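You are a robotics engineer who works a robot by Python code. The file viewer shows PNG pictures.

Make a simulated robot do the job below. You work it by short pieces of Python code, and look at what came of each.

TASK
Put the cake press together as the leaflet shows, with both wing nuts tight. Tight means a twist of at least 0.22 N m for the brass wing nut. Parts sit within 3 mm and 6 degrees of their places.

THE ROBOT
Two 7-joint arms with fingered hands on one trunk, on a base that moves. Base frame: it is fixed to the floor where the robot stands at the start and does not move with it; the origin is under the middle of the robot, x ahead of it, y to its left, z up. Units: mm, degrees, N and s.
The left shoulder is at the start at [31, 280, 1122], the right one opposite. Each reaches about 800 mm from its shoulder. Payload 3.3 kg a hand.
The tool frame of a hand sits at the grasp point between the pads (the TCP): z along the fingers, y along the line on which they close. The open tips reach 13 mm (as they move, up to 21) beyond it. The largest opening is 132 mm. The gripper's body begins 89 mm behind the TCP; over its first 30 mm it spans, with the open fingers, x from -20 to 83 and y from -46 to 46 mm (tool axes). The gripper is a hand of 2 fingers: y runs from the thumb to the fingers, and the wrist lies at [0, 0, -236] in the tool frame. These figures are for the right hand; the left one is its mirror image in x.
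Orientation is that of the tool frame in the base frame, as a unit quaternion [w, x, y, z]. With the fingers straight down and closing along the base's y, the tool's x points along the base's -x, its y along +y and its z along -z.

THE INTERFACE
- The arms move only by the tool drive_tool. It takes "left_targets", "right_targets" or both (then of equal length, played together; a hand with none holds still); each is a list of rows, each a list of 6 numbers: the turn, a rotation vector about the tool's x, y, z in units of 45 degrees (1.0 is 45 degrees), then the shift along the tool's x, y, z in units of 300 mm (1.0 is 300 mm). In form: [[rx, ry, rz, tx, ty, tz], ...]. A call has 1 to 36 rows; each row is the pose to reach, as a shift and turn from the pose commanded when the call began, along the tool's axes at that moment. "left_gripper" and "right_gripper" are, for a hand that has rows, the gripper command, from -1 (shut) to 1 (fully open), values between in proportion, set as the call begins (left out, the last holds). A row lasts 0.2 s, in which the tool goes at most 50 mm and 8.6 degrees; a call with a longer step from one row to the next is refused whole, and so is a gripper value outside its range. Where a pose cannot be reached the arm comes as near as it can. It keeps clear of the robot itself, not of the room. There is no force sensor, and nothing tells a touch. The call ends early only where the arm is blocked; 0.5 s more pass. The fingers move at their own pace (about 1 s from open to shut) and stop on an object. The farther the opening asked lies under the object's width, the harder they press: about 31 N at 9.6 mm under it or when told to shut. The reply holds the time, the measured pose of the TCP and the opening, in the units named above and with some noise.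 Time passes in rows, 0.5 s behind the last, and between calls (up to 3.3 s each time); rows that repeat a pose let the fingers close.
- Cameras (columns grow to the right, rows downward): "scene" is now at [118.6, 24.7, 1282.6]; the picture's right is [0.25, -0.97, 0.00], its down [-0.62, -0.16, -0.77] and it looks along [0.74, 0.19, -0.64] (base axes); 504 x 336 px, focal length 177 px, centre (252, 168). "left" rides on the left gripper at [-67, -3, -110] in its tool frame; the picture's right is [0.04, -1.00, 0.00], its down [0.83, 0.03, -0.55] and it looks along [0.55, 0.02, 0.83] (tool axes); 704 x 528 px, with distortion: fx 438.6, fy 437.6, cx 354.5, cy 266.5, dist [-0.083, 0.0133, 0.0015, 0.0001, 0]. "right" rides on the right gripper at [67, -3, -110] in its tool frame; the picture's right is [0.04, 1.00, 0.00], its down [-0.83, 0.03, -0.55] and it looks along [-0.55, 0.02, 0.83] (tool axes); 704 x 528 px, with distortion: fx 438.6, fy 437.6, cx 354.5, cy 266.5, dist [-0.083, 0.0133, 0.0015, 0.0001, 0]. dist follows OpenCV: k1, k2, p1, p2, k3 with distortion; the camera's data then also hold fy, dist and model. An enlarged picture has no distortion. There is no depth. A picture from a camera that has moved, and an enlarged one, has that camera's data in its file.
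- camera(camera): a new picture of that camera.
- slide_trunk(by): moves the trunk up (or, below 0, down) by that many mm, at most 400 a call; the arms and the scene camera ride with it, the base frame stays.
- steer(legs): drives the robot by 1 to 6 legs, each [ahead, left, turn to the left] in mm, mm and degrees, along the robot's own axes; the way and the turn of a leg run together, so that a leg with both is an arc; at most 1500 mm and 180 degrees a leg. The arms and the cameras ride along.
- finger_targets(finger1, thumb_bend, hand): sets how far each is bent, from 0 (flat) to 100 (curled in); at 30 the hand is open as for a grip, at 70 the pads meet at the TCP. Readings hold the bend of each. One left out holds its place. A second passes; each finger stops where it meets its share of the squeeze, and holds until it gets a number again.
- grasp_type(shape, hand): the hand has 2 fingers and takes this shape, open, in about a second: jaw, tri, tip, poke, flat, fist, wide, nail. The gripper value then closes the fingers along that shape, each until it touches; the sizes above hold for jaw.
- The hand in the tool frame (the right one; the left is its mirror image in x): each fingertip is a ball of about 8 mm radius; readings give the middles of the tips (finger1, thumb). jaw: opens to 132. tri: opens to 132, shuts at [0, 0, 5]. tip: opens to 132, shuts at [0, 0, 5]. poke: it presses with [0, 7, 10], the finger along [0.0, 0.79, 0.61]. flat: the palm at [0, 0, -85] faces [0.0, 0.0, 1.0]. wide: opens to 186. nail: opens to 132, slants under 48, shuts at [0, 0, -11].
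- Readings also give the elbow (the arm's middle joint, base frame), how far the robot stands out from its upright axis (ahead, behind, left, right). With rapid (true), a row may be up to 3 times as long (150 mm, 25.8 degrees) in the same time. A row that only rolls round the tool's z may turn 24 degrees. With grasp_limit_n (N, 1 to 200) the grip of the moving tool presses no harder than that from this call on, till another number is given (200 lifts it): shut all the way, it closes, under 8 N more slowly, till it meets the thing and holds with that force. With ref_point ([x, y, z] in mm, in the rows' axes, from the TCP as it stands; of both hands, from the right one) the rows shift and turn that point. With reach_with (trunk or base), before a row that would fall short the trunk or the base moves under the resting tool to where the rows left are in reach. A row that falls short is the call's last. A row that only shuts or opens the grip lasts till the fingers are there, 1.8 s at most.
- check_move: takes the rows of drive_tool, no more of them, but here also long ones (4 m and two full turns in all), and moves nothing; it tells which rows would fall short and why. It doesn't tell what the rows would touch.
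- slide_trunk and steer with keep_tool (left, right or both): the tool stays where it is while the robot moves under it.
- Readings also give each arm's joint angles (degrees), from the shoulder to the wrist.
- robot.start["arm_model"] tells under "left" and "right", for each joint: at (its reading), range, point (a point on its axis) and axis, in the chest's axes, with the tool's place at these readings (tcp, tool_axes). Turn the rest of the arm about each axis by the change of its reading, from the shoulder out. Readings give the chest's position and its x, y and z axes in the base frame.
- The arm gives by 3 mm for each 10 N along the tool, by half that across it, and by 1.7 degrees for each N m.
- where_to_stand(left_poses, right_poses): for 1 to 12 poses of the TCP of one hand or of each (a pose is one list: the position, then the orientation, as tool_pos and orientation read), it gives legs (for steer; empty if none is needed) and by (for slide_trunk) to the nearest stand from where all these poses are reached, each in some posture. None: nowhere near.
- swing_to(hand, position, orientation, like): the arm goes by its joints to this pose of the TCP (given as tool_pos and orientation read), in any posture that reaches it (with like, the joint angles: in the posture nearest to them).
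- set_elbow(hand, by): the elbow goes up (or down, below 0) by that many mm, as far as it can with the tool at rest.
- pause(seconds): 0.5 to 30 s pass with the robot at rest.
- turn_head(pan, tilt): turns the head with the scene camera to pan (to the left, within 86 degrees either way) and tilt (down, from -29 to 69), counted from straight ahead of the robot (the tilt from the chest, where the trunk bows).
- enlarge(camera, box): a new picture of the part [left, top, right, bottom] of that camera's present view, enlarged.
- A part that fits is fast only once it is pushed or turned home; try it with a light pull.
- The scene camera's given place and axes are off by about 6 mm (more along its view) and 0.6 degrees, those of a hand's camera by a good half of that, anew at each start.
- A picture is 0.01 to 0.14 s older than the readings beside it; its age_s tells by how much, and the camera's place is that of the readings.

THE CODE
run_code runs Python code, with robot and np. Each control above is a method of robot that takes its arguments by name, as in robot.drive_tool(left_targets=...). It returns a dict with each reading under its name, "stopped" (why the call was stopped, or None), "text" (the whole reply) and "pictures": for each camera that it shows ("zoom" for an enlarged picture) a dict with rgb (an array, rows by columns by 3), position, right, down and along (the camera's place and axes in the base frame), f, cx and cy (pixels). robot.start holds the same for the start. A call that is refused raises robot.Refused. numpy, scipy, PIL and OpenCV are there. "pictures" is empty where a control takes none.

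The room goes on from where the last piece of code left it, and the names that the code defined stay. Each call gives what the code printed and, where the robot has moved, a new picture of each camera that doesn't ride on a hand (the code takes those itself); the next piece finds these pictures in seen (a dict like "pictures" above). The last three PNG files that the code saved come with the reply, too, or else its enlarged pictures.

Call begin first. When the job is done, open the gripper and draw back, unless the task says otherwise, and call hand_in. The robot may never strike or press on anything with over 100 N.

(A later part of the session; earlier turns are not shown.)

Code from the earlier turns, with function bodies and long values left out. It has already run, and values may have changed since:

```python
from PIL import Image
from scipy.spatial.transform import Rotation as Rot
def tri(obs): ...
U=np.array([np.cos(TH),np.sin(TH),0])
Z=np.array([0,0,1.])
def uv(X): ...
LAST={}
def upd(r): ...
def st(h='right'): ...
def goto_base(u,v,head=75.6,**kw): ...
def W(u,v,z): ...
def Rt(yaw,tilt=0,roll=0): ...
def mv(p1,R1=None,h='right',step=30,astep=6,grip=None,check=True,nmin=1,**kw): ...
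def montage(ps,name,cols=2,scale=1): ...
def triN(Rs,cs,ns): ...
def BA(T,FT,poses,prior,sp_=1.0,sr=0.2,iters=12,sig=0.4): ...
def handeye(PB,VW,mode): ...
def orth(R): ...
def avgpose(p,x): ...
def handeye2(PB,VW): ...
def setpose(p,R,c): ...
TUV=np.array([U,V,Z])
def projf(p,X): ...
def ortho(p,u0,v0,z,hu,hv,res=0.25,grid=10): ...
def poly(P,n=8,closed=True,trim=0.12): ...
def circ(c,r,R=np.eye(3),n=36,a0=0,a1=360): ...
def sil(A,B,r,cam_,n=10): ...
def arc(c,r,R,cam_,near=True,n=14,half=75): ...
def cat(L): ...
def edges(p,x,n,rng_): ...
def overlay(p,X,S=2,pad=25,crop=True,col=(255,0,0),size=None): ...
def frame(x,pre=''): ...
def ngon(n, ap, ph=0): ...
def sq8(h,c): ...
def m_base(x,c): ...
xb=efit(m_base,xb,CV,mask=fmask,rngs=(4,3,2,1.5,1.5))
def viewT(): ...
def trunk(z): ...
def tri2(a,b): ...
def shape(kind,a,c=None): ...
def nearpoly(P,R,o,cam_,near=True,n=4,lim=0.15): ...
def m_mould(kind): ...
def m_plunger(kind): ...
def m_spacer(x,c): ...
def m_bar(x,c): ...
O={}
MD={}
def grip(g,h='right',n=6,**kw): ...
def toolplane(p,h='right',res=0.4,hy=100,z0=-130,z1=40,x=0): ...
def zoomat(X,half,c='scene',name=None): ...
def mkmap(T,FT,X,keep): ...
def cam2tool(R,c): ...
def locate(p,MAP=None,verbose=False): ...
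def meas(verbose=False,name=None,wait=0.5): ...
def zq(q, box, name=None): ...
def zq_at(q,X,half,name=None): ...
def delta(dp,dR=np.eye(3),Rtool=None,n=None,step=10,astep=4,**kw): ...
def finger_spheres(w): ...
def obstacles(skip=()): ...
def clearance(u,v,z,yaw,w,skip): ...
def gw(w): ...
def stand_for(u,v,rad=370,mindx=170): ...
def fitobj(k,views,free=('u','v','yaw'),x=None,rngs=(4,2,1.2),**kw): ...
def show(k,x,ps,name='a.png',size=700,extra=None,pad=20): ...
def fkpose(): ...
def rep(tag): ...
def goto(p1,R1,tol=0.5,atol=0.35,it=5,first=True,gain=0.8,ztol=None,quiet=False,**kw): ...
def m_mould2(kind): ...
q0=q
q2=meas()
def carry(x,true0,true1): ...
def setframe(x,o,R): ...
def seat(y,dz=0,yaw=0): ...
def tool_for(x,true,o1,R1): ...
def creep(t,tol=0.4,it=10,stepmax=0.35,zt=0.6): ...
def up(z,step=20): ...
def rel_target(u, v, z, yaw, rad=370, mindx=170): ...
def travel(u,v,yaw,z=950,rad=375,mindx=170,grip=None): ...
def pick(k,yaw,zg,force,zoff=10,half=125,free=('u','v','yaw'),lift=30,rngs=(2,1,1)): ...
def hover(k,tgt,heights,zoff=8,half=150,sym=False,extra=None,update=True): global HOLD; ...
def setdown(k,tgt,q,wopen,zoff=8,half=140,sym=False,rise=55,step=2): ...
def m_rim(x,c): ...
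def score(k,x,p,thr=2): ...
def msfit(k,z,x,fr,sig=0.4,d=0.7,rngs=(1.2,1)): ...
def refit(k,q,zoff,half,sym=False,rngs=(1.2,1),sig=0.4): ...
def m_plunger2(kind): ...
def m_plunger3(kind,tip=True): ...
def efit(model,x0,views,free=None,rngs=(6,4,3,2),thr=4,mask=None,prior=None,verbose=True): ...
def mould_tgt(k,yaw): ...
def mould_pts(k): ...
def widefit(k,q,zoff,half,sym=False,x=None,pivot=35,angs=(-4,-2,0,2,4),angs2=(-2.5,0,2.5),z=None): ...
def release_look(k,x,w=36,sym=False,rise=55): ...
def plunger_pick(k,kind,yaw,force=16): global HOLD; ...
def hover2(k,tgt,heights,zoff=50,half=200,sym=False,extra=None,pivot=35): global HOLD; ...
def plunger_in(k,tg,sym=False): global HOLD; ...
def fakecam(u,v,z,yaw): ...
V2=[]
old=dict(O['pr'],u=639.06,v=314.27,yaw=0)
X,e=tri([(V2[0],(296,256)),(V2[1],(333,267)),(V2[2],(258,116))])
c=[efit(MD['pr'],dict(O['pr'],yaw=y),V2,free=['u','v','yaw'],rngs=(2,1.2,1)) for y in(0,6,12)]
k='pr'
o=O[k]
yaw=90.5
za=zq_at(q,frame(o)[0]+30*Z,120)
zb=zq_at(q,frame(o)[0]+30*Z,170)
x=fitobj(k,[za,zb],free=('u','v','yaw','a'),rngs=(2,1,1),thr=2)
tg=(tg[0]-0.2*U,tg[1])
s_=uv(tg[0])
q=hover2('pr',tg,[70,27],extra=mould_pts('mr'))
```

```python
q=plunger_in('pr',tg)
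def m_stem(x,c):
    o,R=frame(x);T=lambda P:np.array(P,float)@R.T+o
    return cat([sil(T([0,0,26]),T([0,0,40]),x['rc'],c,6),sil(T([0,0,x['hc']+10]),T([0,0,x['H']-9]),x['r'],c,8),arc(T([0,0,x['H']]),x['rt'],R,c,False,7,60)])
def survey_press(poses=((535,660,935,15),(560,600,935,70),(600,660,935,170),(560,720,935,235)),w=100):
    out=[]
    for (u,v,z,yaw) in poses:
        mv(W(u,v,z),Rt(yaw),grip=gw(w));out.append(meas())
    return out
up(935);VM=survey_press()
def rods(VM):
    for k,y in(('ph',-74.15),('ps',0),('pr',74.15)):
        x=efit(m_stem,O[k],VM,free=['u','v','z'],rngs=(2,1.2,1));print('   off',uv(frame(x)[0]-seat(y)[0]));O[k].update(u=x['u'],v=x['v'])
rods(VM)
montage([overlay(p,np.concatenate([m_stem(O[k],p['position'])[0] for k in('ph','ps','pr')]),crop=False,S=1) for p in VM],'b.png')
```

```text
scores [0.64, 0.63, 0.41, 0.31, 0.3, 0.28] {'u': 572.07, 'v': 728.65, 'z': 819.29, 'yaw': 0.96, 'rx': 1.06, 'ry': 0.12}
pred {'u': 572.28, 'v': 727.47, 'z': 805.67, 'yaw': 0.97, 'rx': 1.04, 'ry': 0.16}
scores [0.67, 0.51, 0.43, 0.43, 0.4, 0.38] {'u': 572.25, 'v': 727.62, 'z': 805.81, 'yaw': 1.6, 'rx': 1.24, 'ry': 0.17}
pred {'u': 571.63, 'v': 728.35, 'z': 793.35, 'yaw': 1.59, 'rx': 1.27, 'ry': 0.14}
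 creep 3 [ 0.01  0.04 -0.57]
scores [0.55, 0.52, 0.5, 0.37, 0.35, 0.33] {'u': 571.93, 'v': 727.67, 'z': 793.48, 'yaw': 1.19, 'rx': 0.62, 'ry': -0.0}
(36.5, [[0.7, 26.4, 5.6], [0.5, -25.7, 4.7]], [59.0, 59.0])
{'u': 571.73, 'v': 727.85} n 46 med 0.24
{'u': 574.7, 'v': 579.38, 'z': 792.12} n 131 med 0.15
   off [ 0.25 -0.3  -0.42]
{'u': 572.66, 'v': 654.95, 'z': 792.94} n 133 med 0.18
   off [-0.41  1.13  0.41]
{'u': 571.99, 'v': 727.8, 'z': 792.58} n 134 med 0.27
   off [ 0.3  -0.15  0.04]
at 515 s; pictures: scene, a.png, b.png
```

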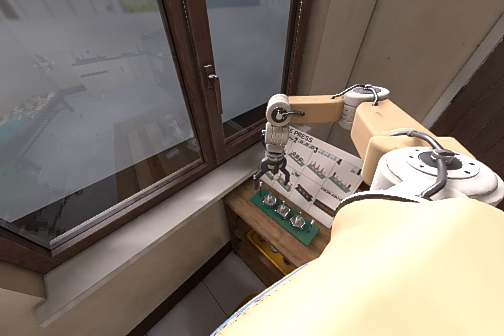

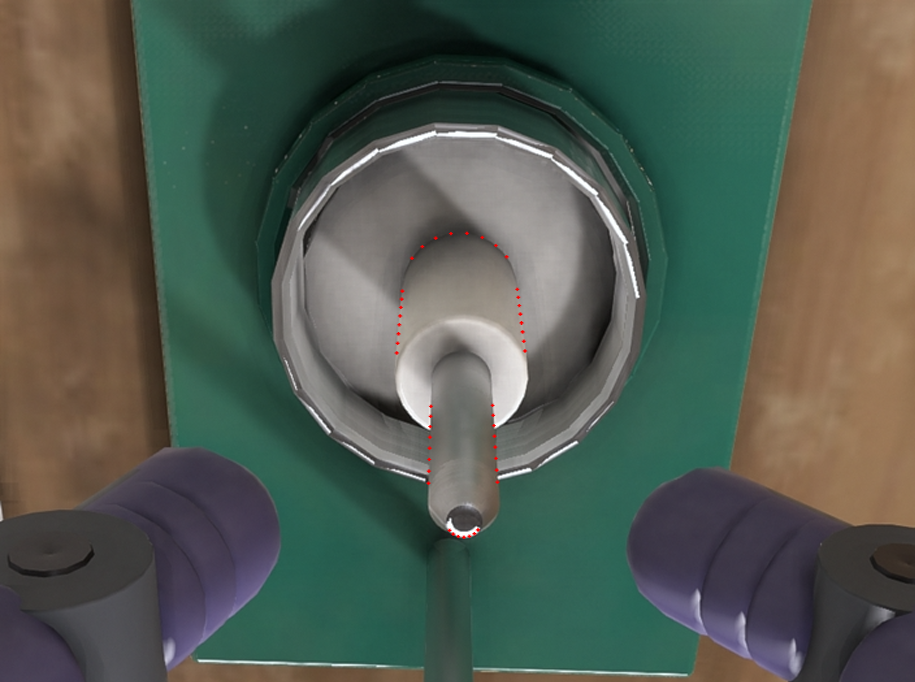

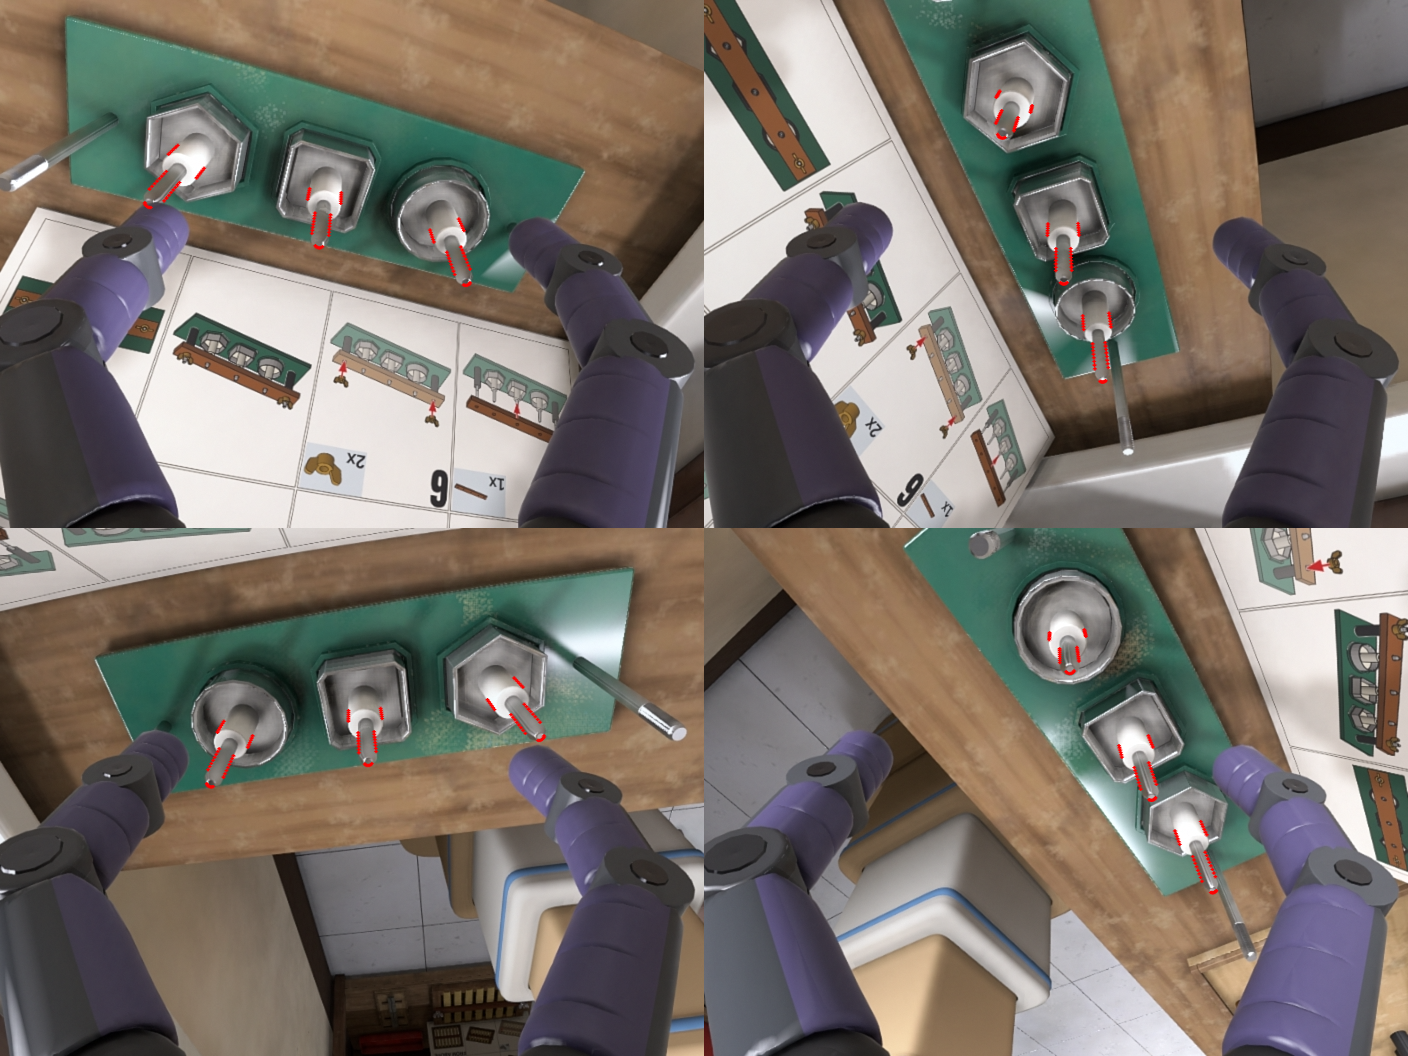

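```python
def m_spacer2(x,c):
    o,R=frame(x);T=lambda P:np.array(P,float)@R.T+o
    return cat([arc(T([0,0,x['H']]),x['a'],R,c,False,14,80),arc(T([0,0,x['H']]),x['a'],R,c,True,10,60),sil(T([0,0,3]),T([0,0,22]),x['a'],c,8),sil(T([0,0,x['H']-8]),T([0,0,x['H']-2]),x['a'],c,3),arc(T([0,0,0]),x['a'],R,c,True,12,65)])
MD['s1']=MD['s2']=m_spacer2
mv(W(560,650,950),Rt(90),grip=gw(38))
k='s2';o=O[k]
travel(o['u'],o['v'],90)
q=goto(W(o['u'],o['v'],905),Rt(90),tol=1,quiet=True);za=zq_at(q,frame(o)[0]+30*Z,100)
x=fitobj(k,[za],free=('u','v'),rngs=(2,1,1),thr=2);print(score(k,x,za));assert score(k,x,za)>0.45
q=goto(W(o['u'],o['v'],865),Rt(90),tol=1,step=12,quiet=True);zb=zq_at(q,frame(o)[0]+30*Z,130)
x=fitobj(k,[za,zb],free=('u','v','a','H'),rngs=(2,1,1),thr=2);O[k]=x
show(k,x,[za,zb],'a.png',size=600)
```

```text
base [ 135.24 -182.91] 75.2
right p [675.8 -66.9 950.1] uv [671.21 103.27 950.1 ] z-axis [ 0. -0. -1.] w 39.0 q [77.8, 81.3, -87.2, 97.3, -80.6, -3.3, 15.1] base [88.3, -209.5, 75.4]
 err [-0.07  0.15  0.36] [ 0.33  0.1  -0.27] inl 96
{'u': 671.31, 'v': 102.14} n 58 med 0.29
0.6700772881357221
 err [-0.   -0.53  0.05] [-0.21 -0.08  0.19] inl 60
{'u': 671.34, 'v': 102.21, 'a': 9.99, 'H': 57.89} n 116 med 0.14
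at 532 s; pictures: scene, a.png
```

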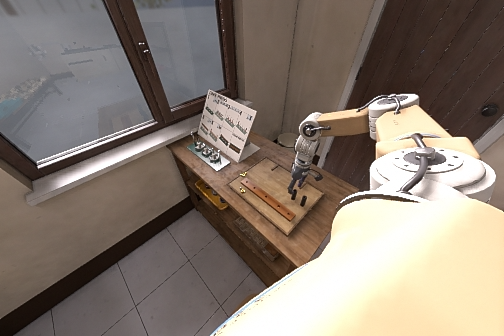

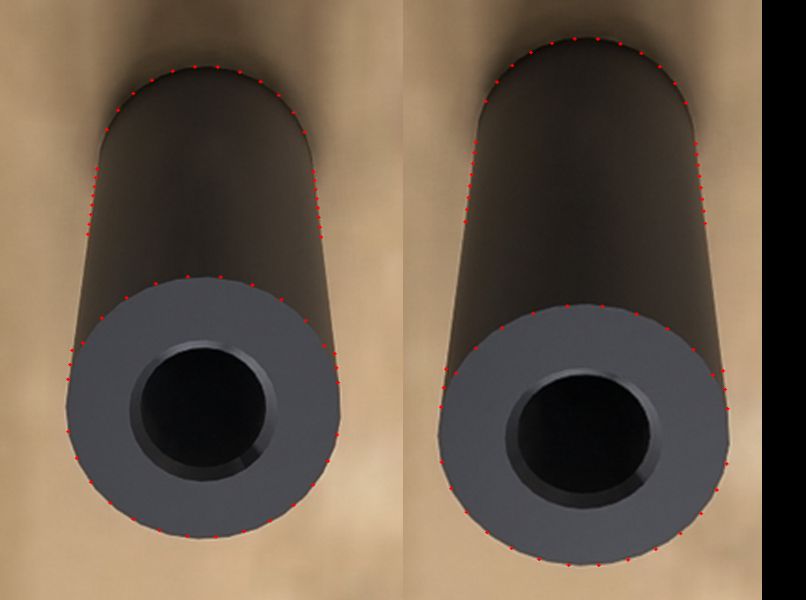

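```python
HOLD=pick('s2',90,831,12,zoff=32,half=150,free=('u','v'))
```

```text
err [-0.12  0.08  0.77] [ 0.19  0.28 -0.32] inl 29
(16.4, [[-0.3, 16.4, 4.8], [0.5, -14.9, 4.1]], [65.0, 66.0])
{'u': 670.94, 'v': 102.34} n 29 med 0.17
{'u': 671.87, 'v': 101.73, 'z': 821.63, 'yaw': 0.02, 'rx': -0.09, 'ry': -0.03}
{'u': 671.79, 'v': 101.61, 'z': 822.0, 'rx': 0.06, 'ry': -0.17} n 33 med 0.17
width 16.4 [[-0.3, 16.4, 4.8], [0.5, -14.9, 4.1]]
at 540 s; pictures: scene, a.png
```

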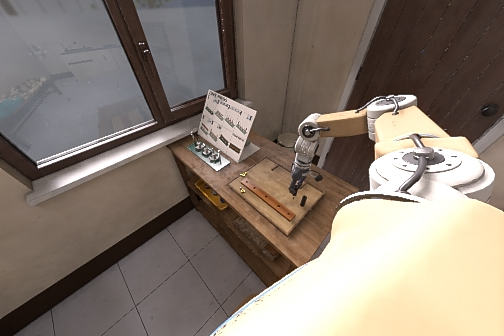

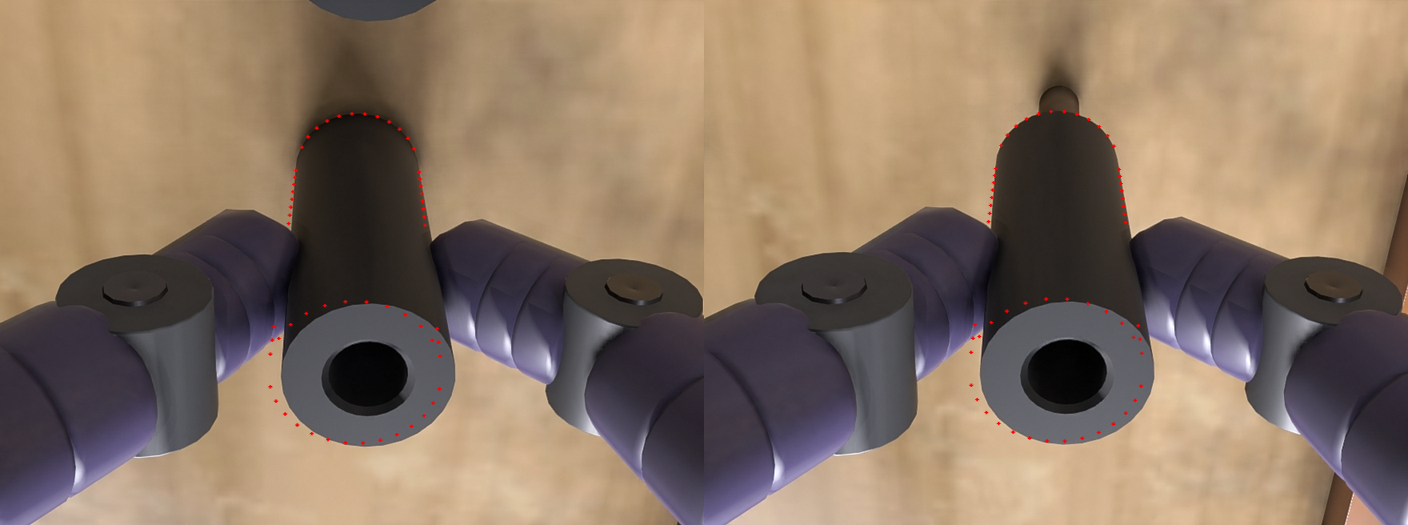

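```python
delta(40*Z,step=8)
q=meas();x,z=widefit('s2',q,25,170,sym=True,pivot=10,angs=(-3,-1.5,0,1.5,3),angs2=(-1.5,0,1.5));HOLD=(x,q['true'])
Image.fromarray(overlay(z,MD['s2'](x,q['position'])[0],crop=False,S=1.3)).save('a.png');print(LAST['right_fingertips'],LAST['right_width'])
```

```text
scores [0.95, 0.95, 0.95, 0.95, 0.95, 0.95] {'u': 671.37, 'v': 101.82, 'z': 861.57, 'rx': -0.04, 'ry': -1.45}
[[-0.3, 16.4, 4.8], [0.5, -14.9, 4.1]] 16.4
at 542 s; pictures: scene, a.png
```

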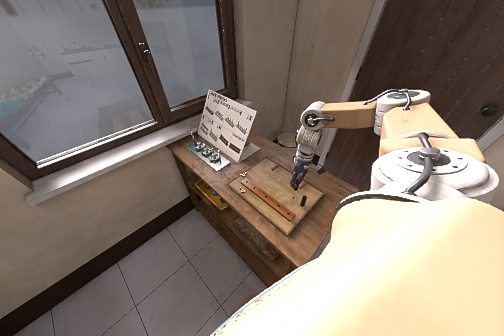

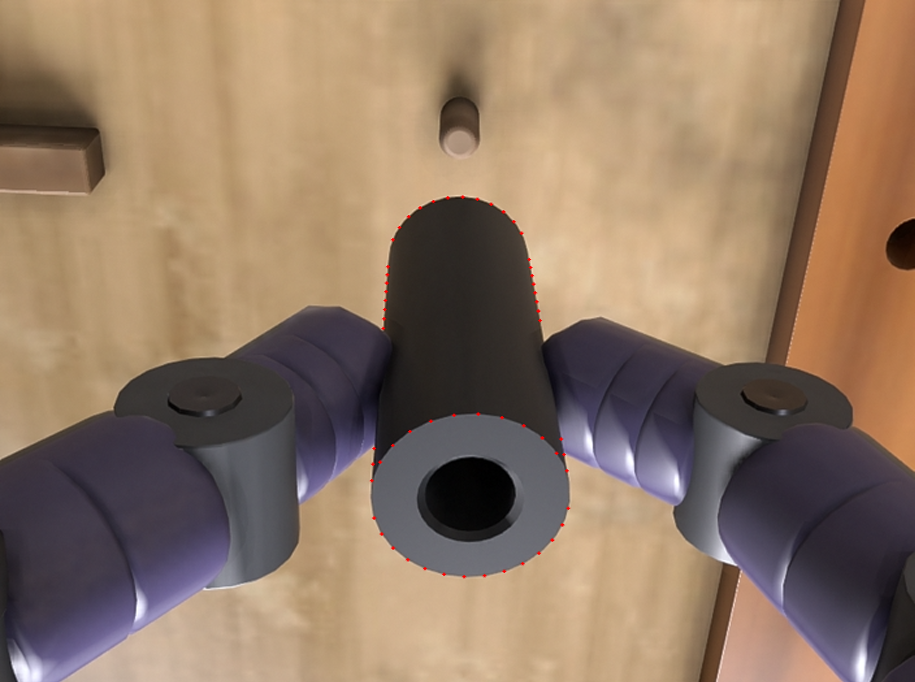

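```python
def m_stud(s):
    def m(x,c):
        o,R=frame(x);T=lambda P:np.array(P,float)@R.T+o
        return cat([sil(T([0,s*x['s'],8]),T([0,s*x['s'],x['H']-4]),x['r'],c,12),circ(T([0,s*x['s'],x['H']]),x['r']-0.8,R,14)])
    return m
def stud_tgt(s,x): return seat(s*128.3)[0],TUV.T@Rot.from_euler('z',x.get('yaw',0),degrees=True).as_matrix()
tg=stud_tgt(1,HOLD[0]);s_=uv(tg[0])
up(975);mv(W(571,160,975),Rt(90));goto_base(135,s_[1]-345);st();print(LAST['stands out'])
q=hover2('s2',tg,[130,102],zoff=20,half=170,sym=True,pivot=36,extra=lambda c:m_stud(1)(xb,c)[0])
```

```text
base [134.16 433.69] 75.2
right p [746.6 603.2 977.8] uv [573.13 769.92 977.8 ] z-axis [ 0.  0. -1.] w 16.4 q [90.3, 65.6, -95.0, 103.2, -84.7, -1.3, 37.0] base [237.8, 386.7, 75.2]
[394.0, 285.0, 574.0, 599.0]
 err [-0.14  0.11 -0.01] [ 0.32 -0.19 -0.02] inl 144
scores [0.79, 0.79, 0.79, 0.79, 0.79, 0.79] {'u': 570.67, 'v': 781.87, 'z': 922.41, 'rx': -0.41, 'ry': 0.33}
[[-0.4, 15.7, 4.8], [0.5, -14.9, 4.1]] 16.4
 err [-0.13  0.12 -0.43] [ 0.02 -0.31 -0.01] inl 136
scores [0.83, 0.83, 0.82, 0.82, 0.82, 0.82] {'u': 570.37, 'v': 781.99, 'z': 894.56, 'rx': -0.16, 'ry': 1.52}
[[0.9, 15.3, 4.5], [-0.2, -14.5, 4.2]] 16.0
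to do [-0.74 -0.01  0.01] [ 0.16 -1.52 -0.  ]
target [570.69 782.09 792.54]
at 555 s; pictures: scene, a.png
```

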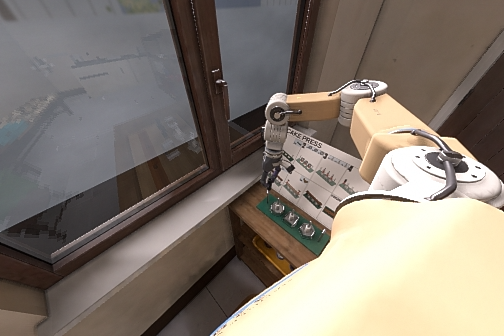

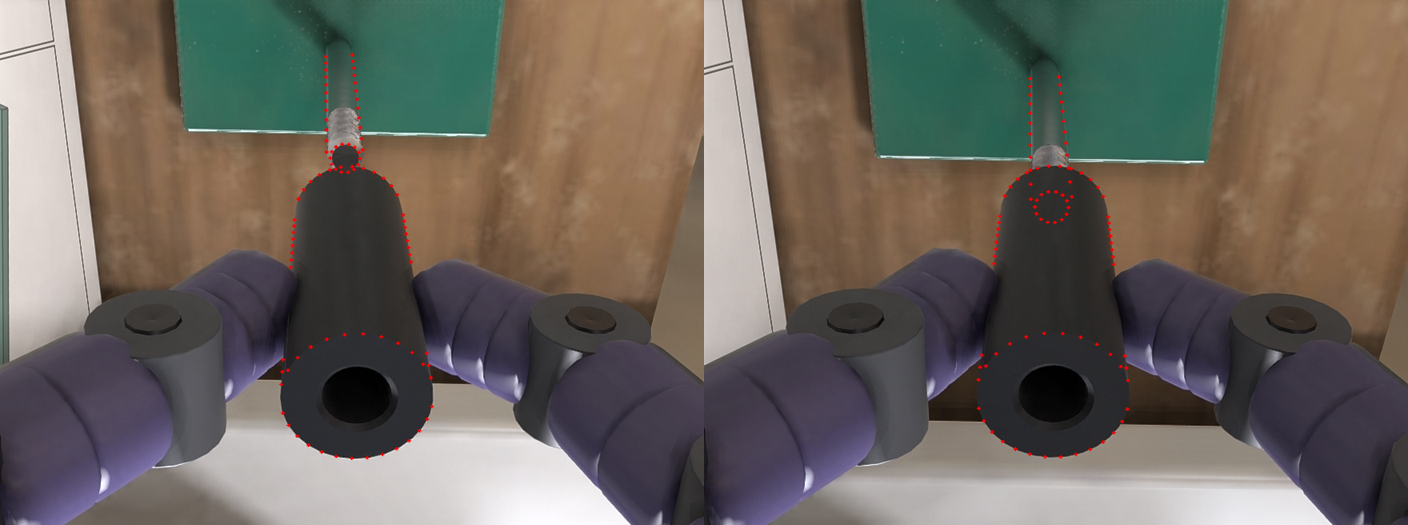

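```python
def sfit(k,q): return widefit(k,q,22,170,sym=True,pivot=36,angs=(-1.5,0,1.5),angs2=(0,))
def feed(k,tg,heights):
    global HOLD
    ims=[]
    for h in heights:
        q=meas();x,z=sfit(k,q);HOLD=(x,q['true']);o,R=frame(x)
        ref=o+min(36,max(0,97-h)*0.6)*R[:,2];e=tg[0]-ref
        delta(np.r_[e[:2]*0.6,tg[0][2]+h-o[2]],step=3)
        q=meas();xp=carry(*HOLD,q['true']);x,z=sfit(k,q)
        print(h,'slip',round(x['z']-xp['z'],2),LAST['right_fingertips'],LAST['right_width']);HOLD=(x,q['true'])
        ims.append(overlay(z,MD[k](x,q['position'])[0],crop=False,S=0.7))
        if x['z']-tg[0][2]-h>2.2 or max(abs(x['rx']),abs(x['ry']))>4: print('CHECK');break
    montage(ims,'a.png',cols=3);return q
t,R=tool_for(*HOLD,tg[0]+101*Z,tg[1]);mv(t,R);q=creep(t)
q=feed('s2',tg,[92,82,65,40,15,3])
```

```text
creep 7 [-0.28 -0.22  0.45]
scores [0.84, 0.83, 0.83] {'u': 571.14, 'v': 782.1, 'z': 893.11, 'rx': -0.17, 'ry': -1.04}
scores [0.84, 0.84, 0.84] {'u': 570.12, 'v': 781.14, 'z': 884.49, 'rx': 0.47, 'ry': -1.08}
92 slip 0.05 [[0.0, 15.9, 4.9], [0.3, -13.4, 4.8]] 15.1
scores [0.83, 0.83, 0.83] {'u': 570.1, 'v': 781.15, 'z': 884.55, 'rx': 0.46, 'ry': -1.06}
scores [0.86, 0.86, 0.85] {'u': 571.3, 'v': 782.12, 'z': 875.11, 'rx': -0.16, 'ry': -0.79}
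82 slip 0.04 [[0.0, 15.9, 4.9], [0.3, -13.4, 4.8]] 15.1
scores [0.86, 0.86, 0.86] {'u': 571.32, 'v': 782.16, 'z': 874.99, 'rx': -0.14, 'ry': -0.72}
scores [0.89, 0.89, 0.89] {'u': 570.83, 'v': 782.24, 'z': 857.47, 'rx': -0.86, 'ry': -1.0}
65 slip 0.12 [[0.0, 15.9, 4.9], [0.3, -13.4, 4.8]] 15.1
scores [0.89, 0.89, 0.89] {'u': 570.8, 'v': 782.19, 'z': 857.52, 'rx': -0.9, 'ry': -1.01}
scores [0.87, 0.87, 0.87] {'u': 571.03, 'v': 781.6, 'z': 832.29, 'rx': -0.04, 'ry': -0.81}
40 slip -0.18 [[0.0, 15.9, 4.9], [0.3, -13.4, 4.8]] 14.9
scores [0.87, 0.87, 0.87] {'u': 571.19, 'v': 781.77, 'z': 831.71, 'rx': 0.55, 'ry': -0.56}
scores [0.84, 0.84, 0.84] {'u': 571.06, 'v': 781.51, 'z': 807.7, 'rx': -0.13, 'ry': -0.79}
15 slip 0.03 [[0.0, 15.9, 4.9], [0.3, -13.4, 4.8]] 14.8
scores [0.84, 0.84, 0.84] {'u': 571.12, 'v': 781.58, 'z': 807.72, 'rx': -0.07, 'ry': -0.78}
scores [0.82, 0.82, 0.82] {'u': 570.46, 'v': 782.57, 'z': 795.81, 'rx': 0.07, 'ry': -0.37}
3 slip -0.02 [[0.0, 15.9, 4.9], [-0.3, -13.4, 4.7]] 14.8
at 578 s; pictures: scene, a.png
```

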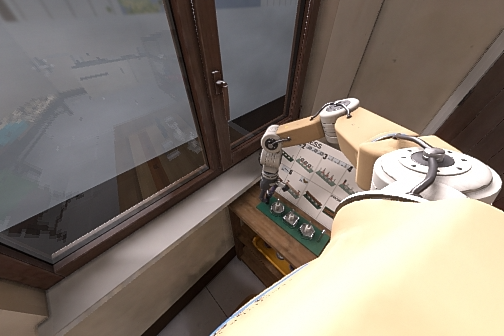

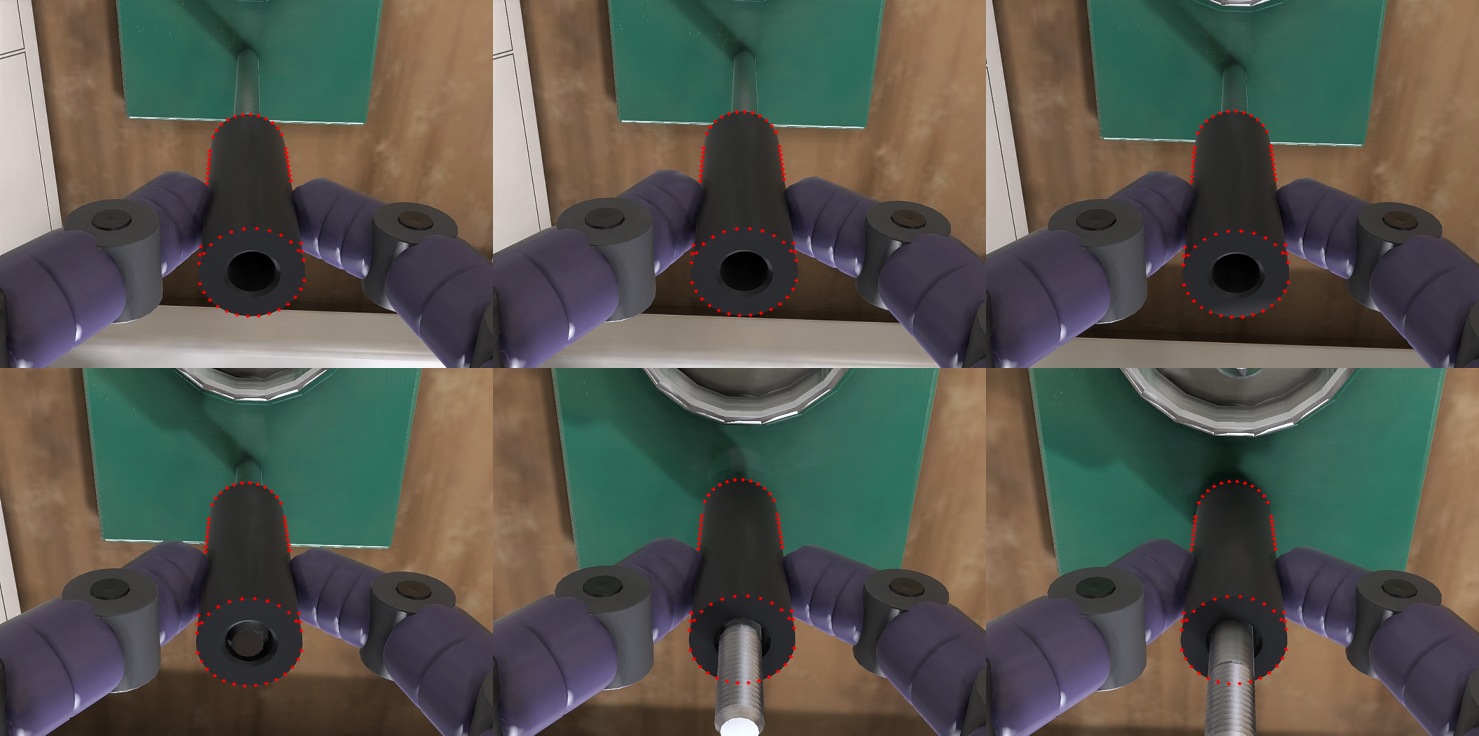

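```python
def spacer_release(k,tg):
    x=HOLD[0];delta([0,0,tg[0][2]-x['z']],step=2);print(grip(gw(38)));delta(10*Z,step=5);delta(65*Z,step=15)
    q=meas();x=dict(x,z=792.54,rx=0,ry=0);z=zq_at(q,frame(x)[0]+50*Z,130)
    x=efit(MD[k],x,[z],free=['u','v','z'],rngs=(3,1.5,1),thr=2);O[k]=x
    Image.fromarray(overlay(z,MD[k](x,q['position'])[0],crop=False,S=1)).save('b.png')
spacer_release('s2',tg)
k='s1';o=O[k];o.update(a=9.99,H=57.89)
travel(o['u'],o['v'],90)
q=goto(W(o['u'],o['v'],905),Rt(90),tol=1,quiet=True);za=zq_at(q,frame(o)[0]+30*Z,100)
x=fitobj(k,[za],free=('u','v'),rngs=(2,1,1),thr=2);print(score(k,x,za));show(k,x,[za]);assert score(k,x,za)>0.45
q=goto(W(o['u'],o['v'],865),Rt(90),tol=1,step=12,quiet=True);zb=zq_at(q,frame(o)[0]+30*Z,130)
x=fitobj(k,[za,zb],free=('u','v'),rngs=(2,1,1),thr=2);O[k]=x
HOLD=pick('s1',90,831,12,zoff=32,half=150,free=('u','v'))
delta(40*Z,step=8)
q=meas();x,z=widefit(k,q,25,170,sym=True,pivot=10,angs=(-3,-1.5,0,1.5,3),angs2=(-1.5,0,1.5));HOLD=(x,q['true'])
Image.fromarray(overlay(z,MD[k](x,q['position'])[0],crop=False,S=1)).save('a.png')
```

```text
(38.4, [[-0.1, 26.8, 4.9], [-0.1, -27.7, 5.1]], [58.0, 59.0])
{'u': 570.31, 'v': 782.69, 'z': 793.27} n 58 med 0.08
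base [ 142.46 -235.57] 75.7
right p [ 665.7 -116.5  950.3] uv [673.76  52.71 950.3 ] z-axis [-0. -0. -1.] w 38.3 q [88.7, 81.2, -101.5, 97.0, -77.0, -1.8, 15.8] base [79.4, -263.3, 75.7]
 err [ 0.22 -0.32  0.05] [-0.22 -0.03  0.02] inl 65
{'u': 671.5, 'v': 52.24} n 58 med 0.07
0.923388714386918
 err [-0.3  -0.37 -0.37] [-0.25  0.11 -0.01] inl 38
{'u': 671.56, 'v': 52.29} n 116 med 0.19
 err [-0.04  0.4  -0.11] [ 0.06  0.24 -0.02] inl 12
(15.6, [[-0.2, 15.8, 5.3], [-0.4, -13.9, 4.2]], [66.0, 66.0])
{'u': 671.1, 'v': 52.29} n 37 med 0.24
{'u': 671.24, 'v': 52.26, 'z': 820.18, 'yaw': -0.01, 'rx': -0.04, 'ry': -0.06}
{'u': 671.22, 'v': 51.94, 'z': 821.08, 'rx': -0.2, 'ry': -0.68} n 60 med 0.07
width 15.6 [[-0.2, 15.8, 5.3], [-0.4, -13.9, 4.2]]
scores [0.97, 0.97, 0.97, 0.97, 0.97, 0.97] {'u': 670.93, 'v': 52.28, 'z': 860.65, 'rx': -0.15, 'ry': -0.65}
at 611 s; pictures: scene, b.png, a.png
```

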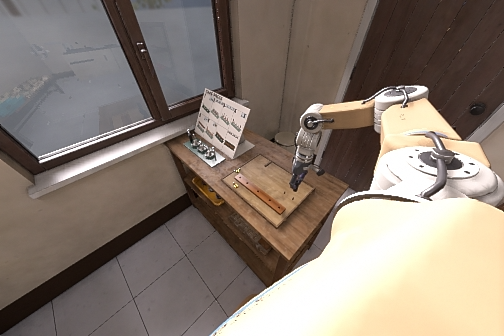

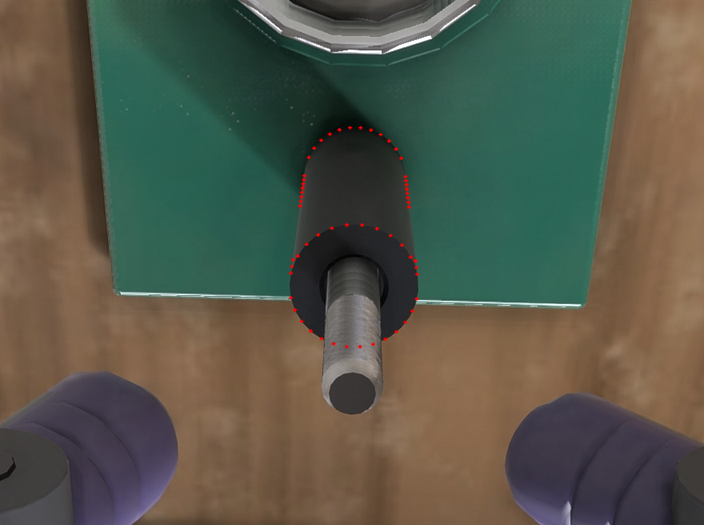

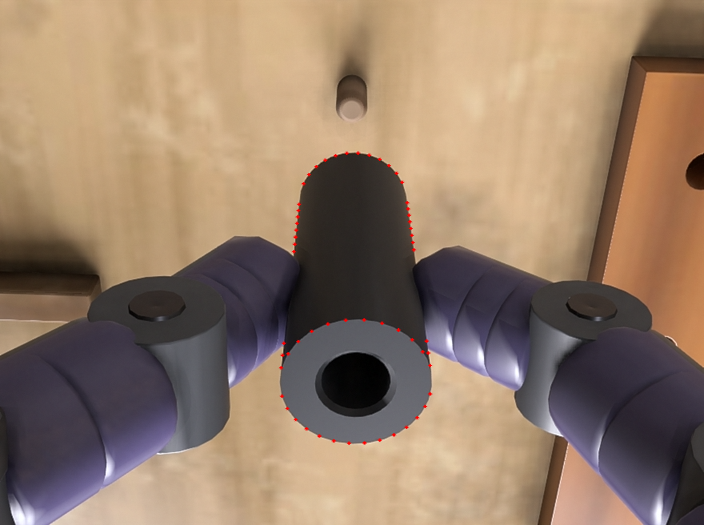

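```python
tg=stud_tgt(-1,HOLD[0]);s_=uv(tg[0])
up(975);mv(W(575,110,975),Rt(90));goto_base(135,s_[1]-345);st()
q=hover2('s1',tg,[130,102],zoff=20,half=170,sym=True,pivot=36,extra=lambda c:m_stud(-1)(xb,c)[0])
```

```text
base [128.62 190.27] 75.6
right p [685.5 376.3 974.3] uv [570.38 534.95 974.3 ] z-axis [ 0.  0. -1.] w 15.6 q [86.2, 65.4, -91.8, 100.7, -84.6, -3.0, 35.4] base [171.9, 152.3, 75.6]
 err [-0.27  0.13  0.29] [-0.31  0.    0.26] inl 243
scores [0.89, 0.89, 0.89, 0.89, 0.88, 0.88] {'u': 575.69, 'v': 525.63, 'z': 922.35, 'rx': 0.3, 'ry': 0.1}
[[-0.2, 15.8, 5.3], [-0.4, -13.9, 4.2]] 15.6
 err [ 0.54 -0.42  0.42] [ 0.02 -0.16 -0.04] inl 208
scores [0.84, 0.84, 0.84, 0.84, 0.84, 0.84] {'u': 574.8, 'v': 525.98, 'z': 894.02, 'rx': -0.05, 'ry': 0.16}
[[-0.2, 15.8, 5.3], [-0.4, -13.9, 4.2]] 15.6
to do [ 0.55 -0.48  0.53] [ 0.05 -0.16 -0.04]
target [575.46 525.53 792.54]
at 622 s; pictures: scene, a.png
```

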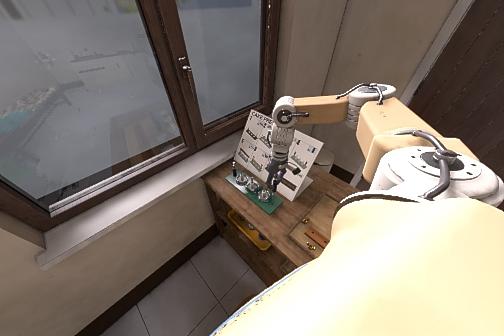

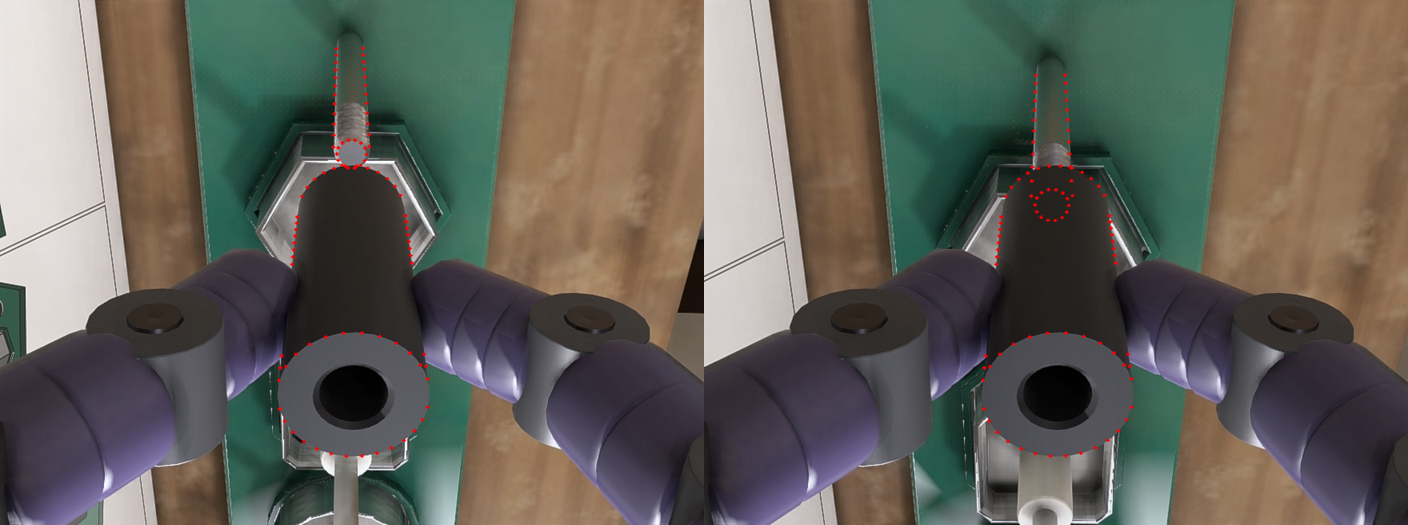

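```python
t,R=tool_for(*HOLD,tg[0]+101*Z,tg[1]);q=creep(t)
q=feed('s1',tg,[92,82,60,30,3])
if abs(HOLD[0]['z']-795.5)<1.5: spacer_release('s1',tg)
```

```text
creep 1 [-0.   -0.08  0.04]
scores [0.89, 0.89, 0.89] {'u': 575.3, 'v': 525.64, 'z': 893.45, 'rx': -0.03, 'ry': 0.16}
scores [0.87, 0.87, 0.87] {'u': 574.89, 'v': 524.82, 'z': 885.86, 'rx': -0.08, 'ry': 0.12}
92 slip 0.03 [[-0.2, 15.8, 5.3], [-0.4, -13.9, 4.2]] 15.6
scores [0.89, 0.89, 0.89] {'u': 574.91, 'v': 524.82, 'z': 885.87, 'rx': -0.08, 'ry': 0.13}
scores [0.78, 0.78, 0.78] {'u': 574.88, 'v': 524.88, 'z': 874.67, 'rx': -0.04, 'ry': 0.15}
82 slip 0.04 [[-0.2, 15.8, 5.3], [-0.4, -13.9, 4.2]] 15.6
scores [0.79, 0.79, 0.79] {'u': 574.9, 'v': 524.8, 'z': 874.73, 'rx': -0.04, 'ry': 0.15}
scores [0.85, 0.85, 0.29] {'u': 575.68, 'v': 525.57, 'z': 852.56, 'rx': -0.0, 'ry': -1.29}
60 slip 0.19 [[-0.2, 15.8, 5.3], [-0.4, -13.9, 4.2]] 15.7
scores [0.84, 0.84, 0.84] {'u': 575.72, 'v': 525.5, 'z': 852.68, 'rx': 0.02, 'ry': -1.28}
scores [0.77, 0.77, 0.77] {'u': 575.89, 'v': 525.61, 'z': 821.64, 'rx': -0.41, 'ry': -1.0}
30 slip -0.21 [[-0.2, 15.8, 5.3], [-0.4, -13.9, 4.2]] 15.7
scores [0.79, 0.79, 0.79] {'u': 575.88, 'v': 525.55, 'z': 821.78, 'rx': -0.36, 'ry': -1.0}
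scores [0.77, 0.77, 0.77] {'u': 575.98, 'v': 525.24, 'z': 795.64, 'rx': -0.2, 'ry': -0.89}
3 slip -0.17 [[-0.2, 15.8, 5.3], [-0.4, -13.9, 4.2]] 15.6
(40.0, [[0.4, 27.6, 5.5], [-0.7, -27.3, 3.8]], [58.0, 58.0])
{'u': 575.91, 'v': 525.25, 'z': 793.77} n 57 med 0.07
at 642 s; pictures: scene, a.png, b.png
```

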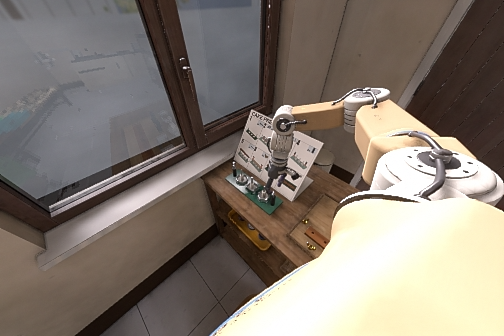

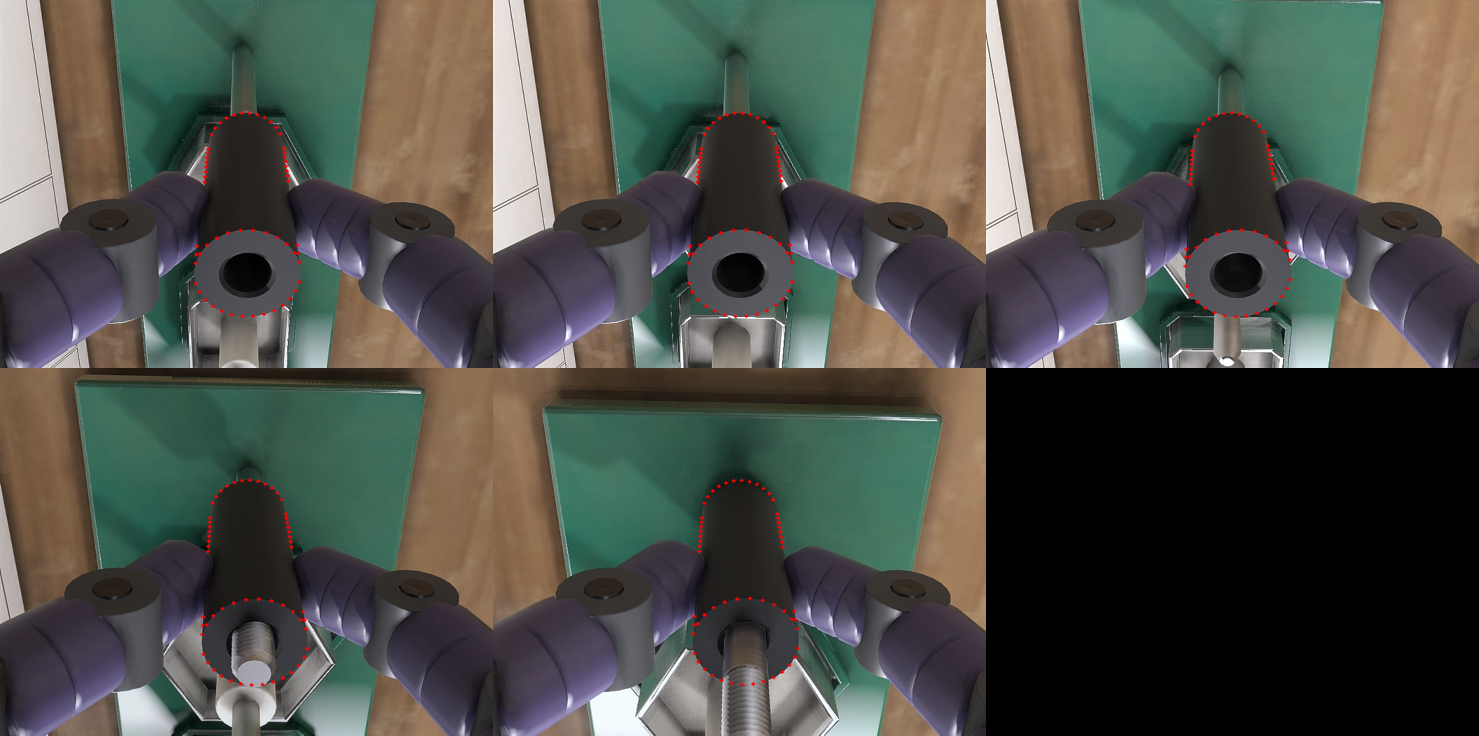

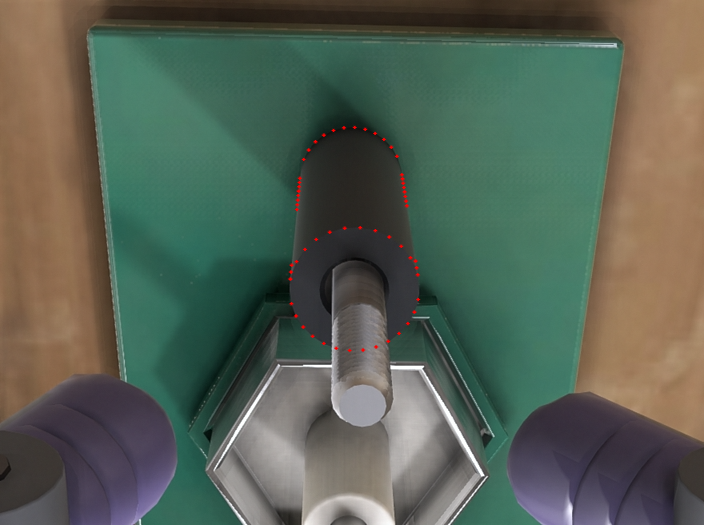

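```python
up(940);goto_base(135,330)
VM=survey_press()
def m_base2(x,c):
    o,R=frame(x);T=lambda P:np.array(P,float)@R.T+o;a,b=x['a'],x['b']
    L=[poly(T([(a,b,0),(-a,b,0),(-a,-b,0),(a,-b,0)]),20)]
    for s in(1,-1):
        L.append(sil(T([0,s*x['s'],76]),T([0,s*x['s'],x['H']-4]),x['r'],c,8));L.append(arc(T([0,s*x['s'],x['H']]),x['r']-x['ch'],R,c,False,6,50))
    return cat(L)
xb2=efit(m_base2,xb,VM,free=['u','v','yaw','H'],rngs=(3,1.5,1))
rods(VM)
for k in('s1','s2'): O[k]=efit(MD[k],O[k],VM,free=['u','v','z'],rngs=(2,1.2,1))
montage([overlay(p,m_base2(xb2,p['position'])[0],crop=False,S=1) for p in VM[::2]],'a.png')
```

```text
base [141.08 329.54] 75.5
{'u': 573.14, 'v': 653.66, 'yaw': 1.08, 'H': 97.2} n 317 med 0.3
{'u': 574.72, 'v': 579.38, 'z': 792.34} n 127 med 0.17
   off [ 0.27 -0.29 -0.2 ]
{'u': 572.66, 'v': 654.98, 'z': 792.98} n 134 med 0.18
   off [-0.41  1.17  0.44]
{'u': 571.98, 'v': 727.89, 'z': 792.46} n 134 med 0.24
   off [ 0.28 -0.06 -0.07]
{'u': 576.03, 'v': 525.15, 'z': 793.5} n 170 med 0.18
{'u': 570.51, 'v': 782.46, 'z': 793.55} n 138 med 0.24
at 659 s; pictures: scene, a.png
```

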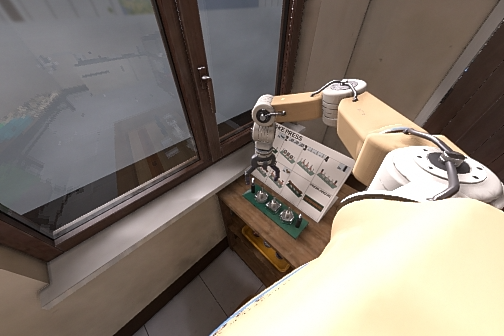

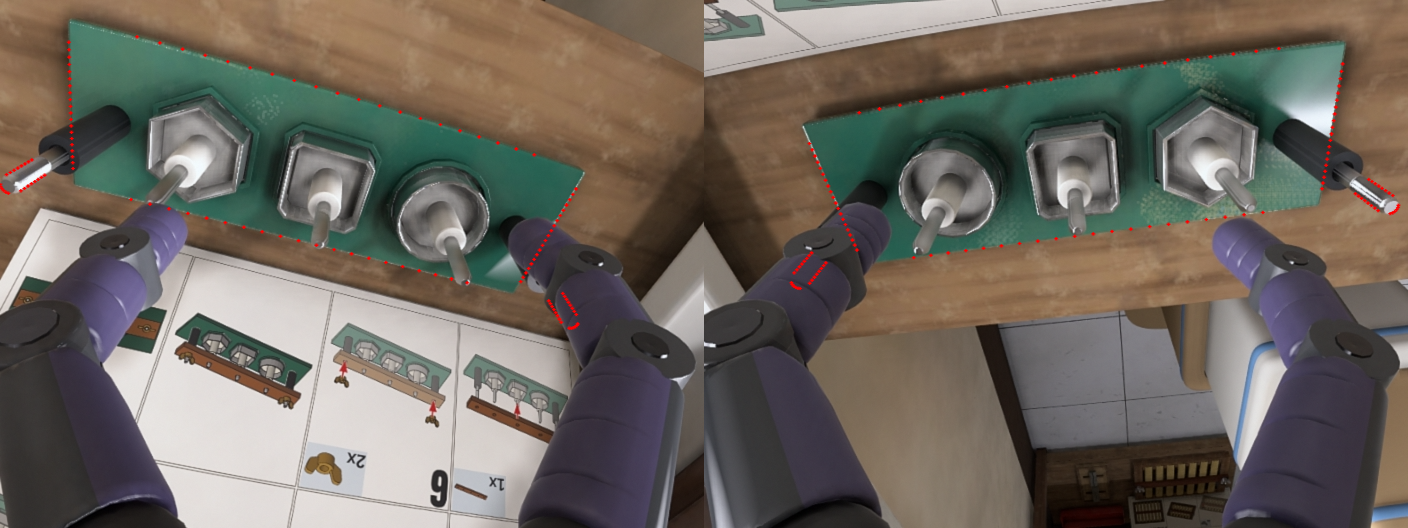

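```python
def m_bar2(x,c):
    o,R=frame(x);T=lambda P:np.array(P,float)@R.T+o;a,b,H=x['a'],x['b'],x['H']
    L=[poly(T([(s*a,-b,H),(s*a,b,H)]),50,False,0.02) for s in(1,-1)]+[poly(T([(a,s*b,H),(-a,s*b,H)]),10,False) for s in(1,-1)]
    for y,r in((x['s'],x['r1']),(-x['s'],x['r1']),(x['d'],x['r2']),(0,x['r2']),(-x['d'],x['r2'])): L.append(circ(T([0,y,H]),r,R,20))
    return cat(L)
MD['bar']=m_bar2
mv(W(570,660,950),Rt(90.5),grip=gw(56))
k='bar';o=O[k]
travel(o['u'],o['v'],90.5)
q=goto(W(o['u'],o['v'],880),Rt(90.5),tol=1,quiet=True);qa=q
x=fitobj(k,[q],free=('u','v','yaw'),rngs=(3,1.5,1));print(score(k,x,q))
Image.fromarray(overlay(q,MD[k](x,q['position'])[0],crop=False,S=1.4)).save('a.png')
zq_at(q,frame(x)[0]+14*Z,60,'b.png');
```

```text
base [ 135.42 -149.83] 76.0
right p [607.3  55.2 948.8] uv [574.49 204.5  948.8 ] z-axis [-0.01  0.01 -1.  ] w 56.1 q [76.9, 65.0, -86.2, 96.8, -81.9, -6.6, 30.6] base [93.9, -178.8, 76.0]
 err [0.59 0.52 0.07] [-0.02  0.13 -0.09] inl 88
{'u': 581.71, 'v': 192.6, 'yaw': 0.45} n 140 med 0.23
0.5039780262507418
at 673 s; pictures: scene, a.png, b.png
```

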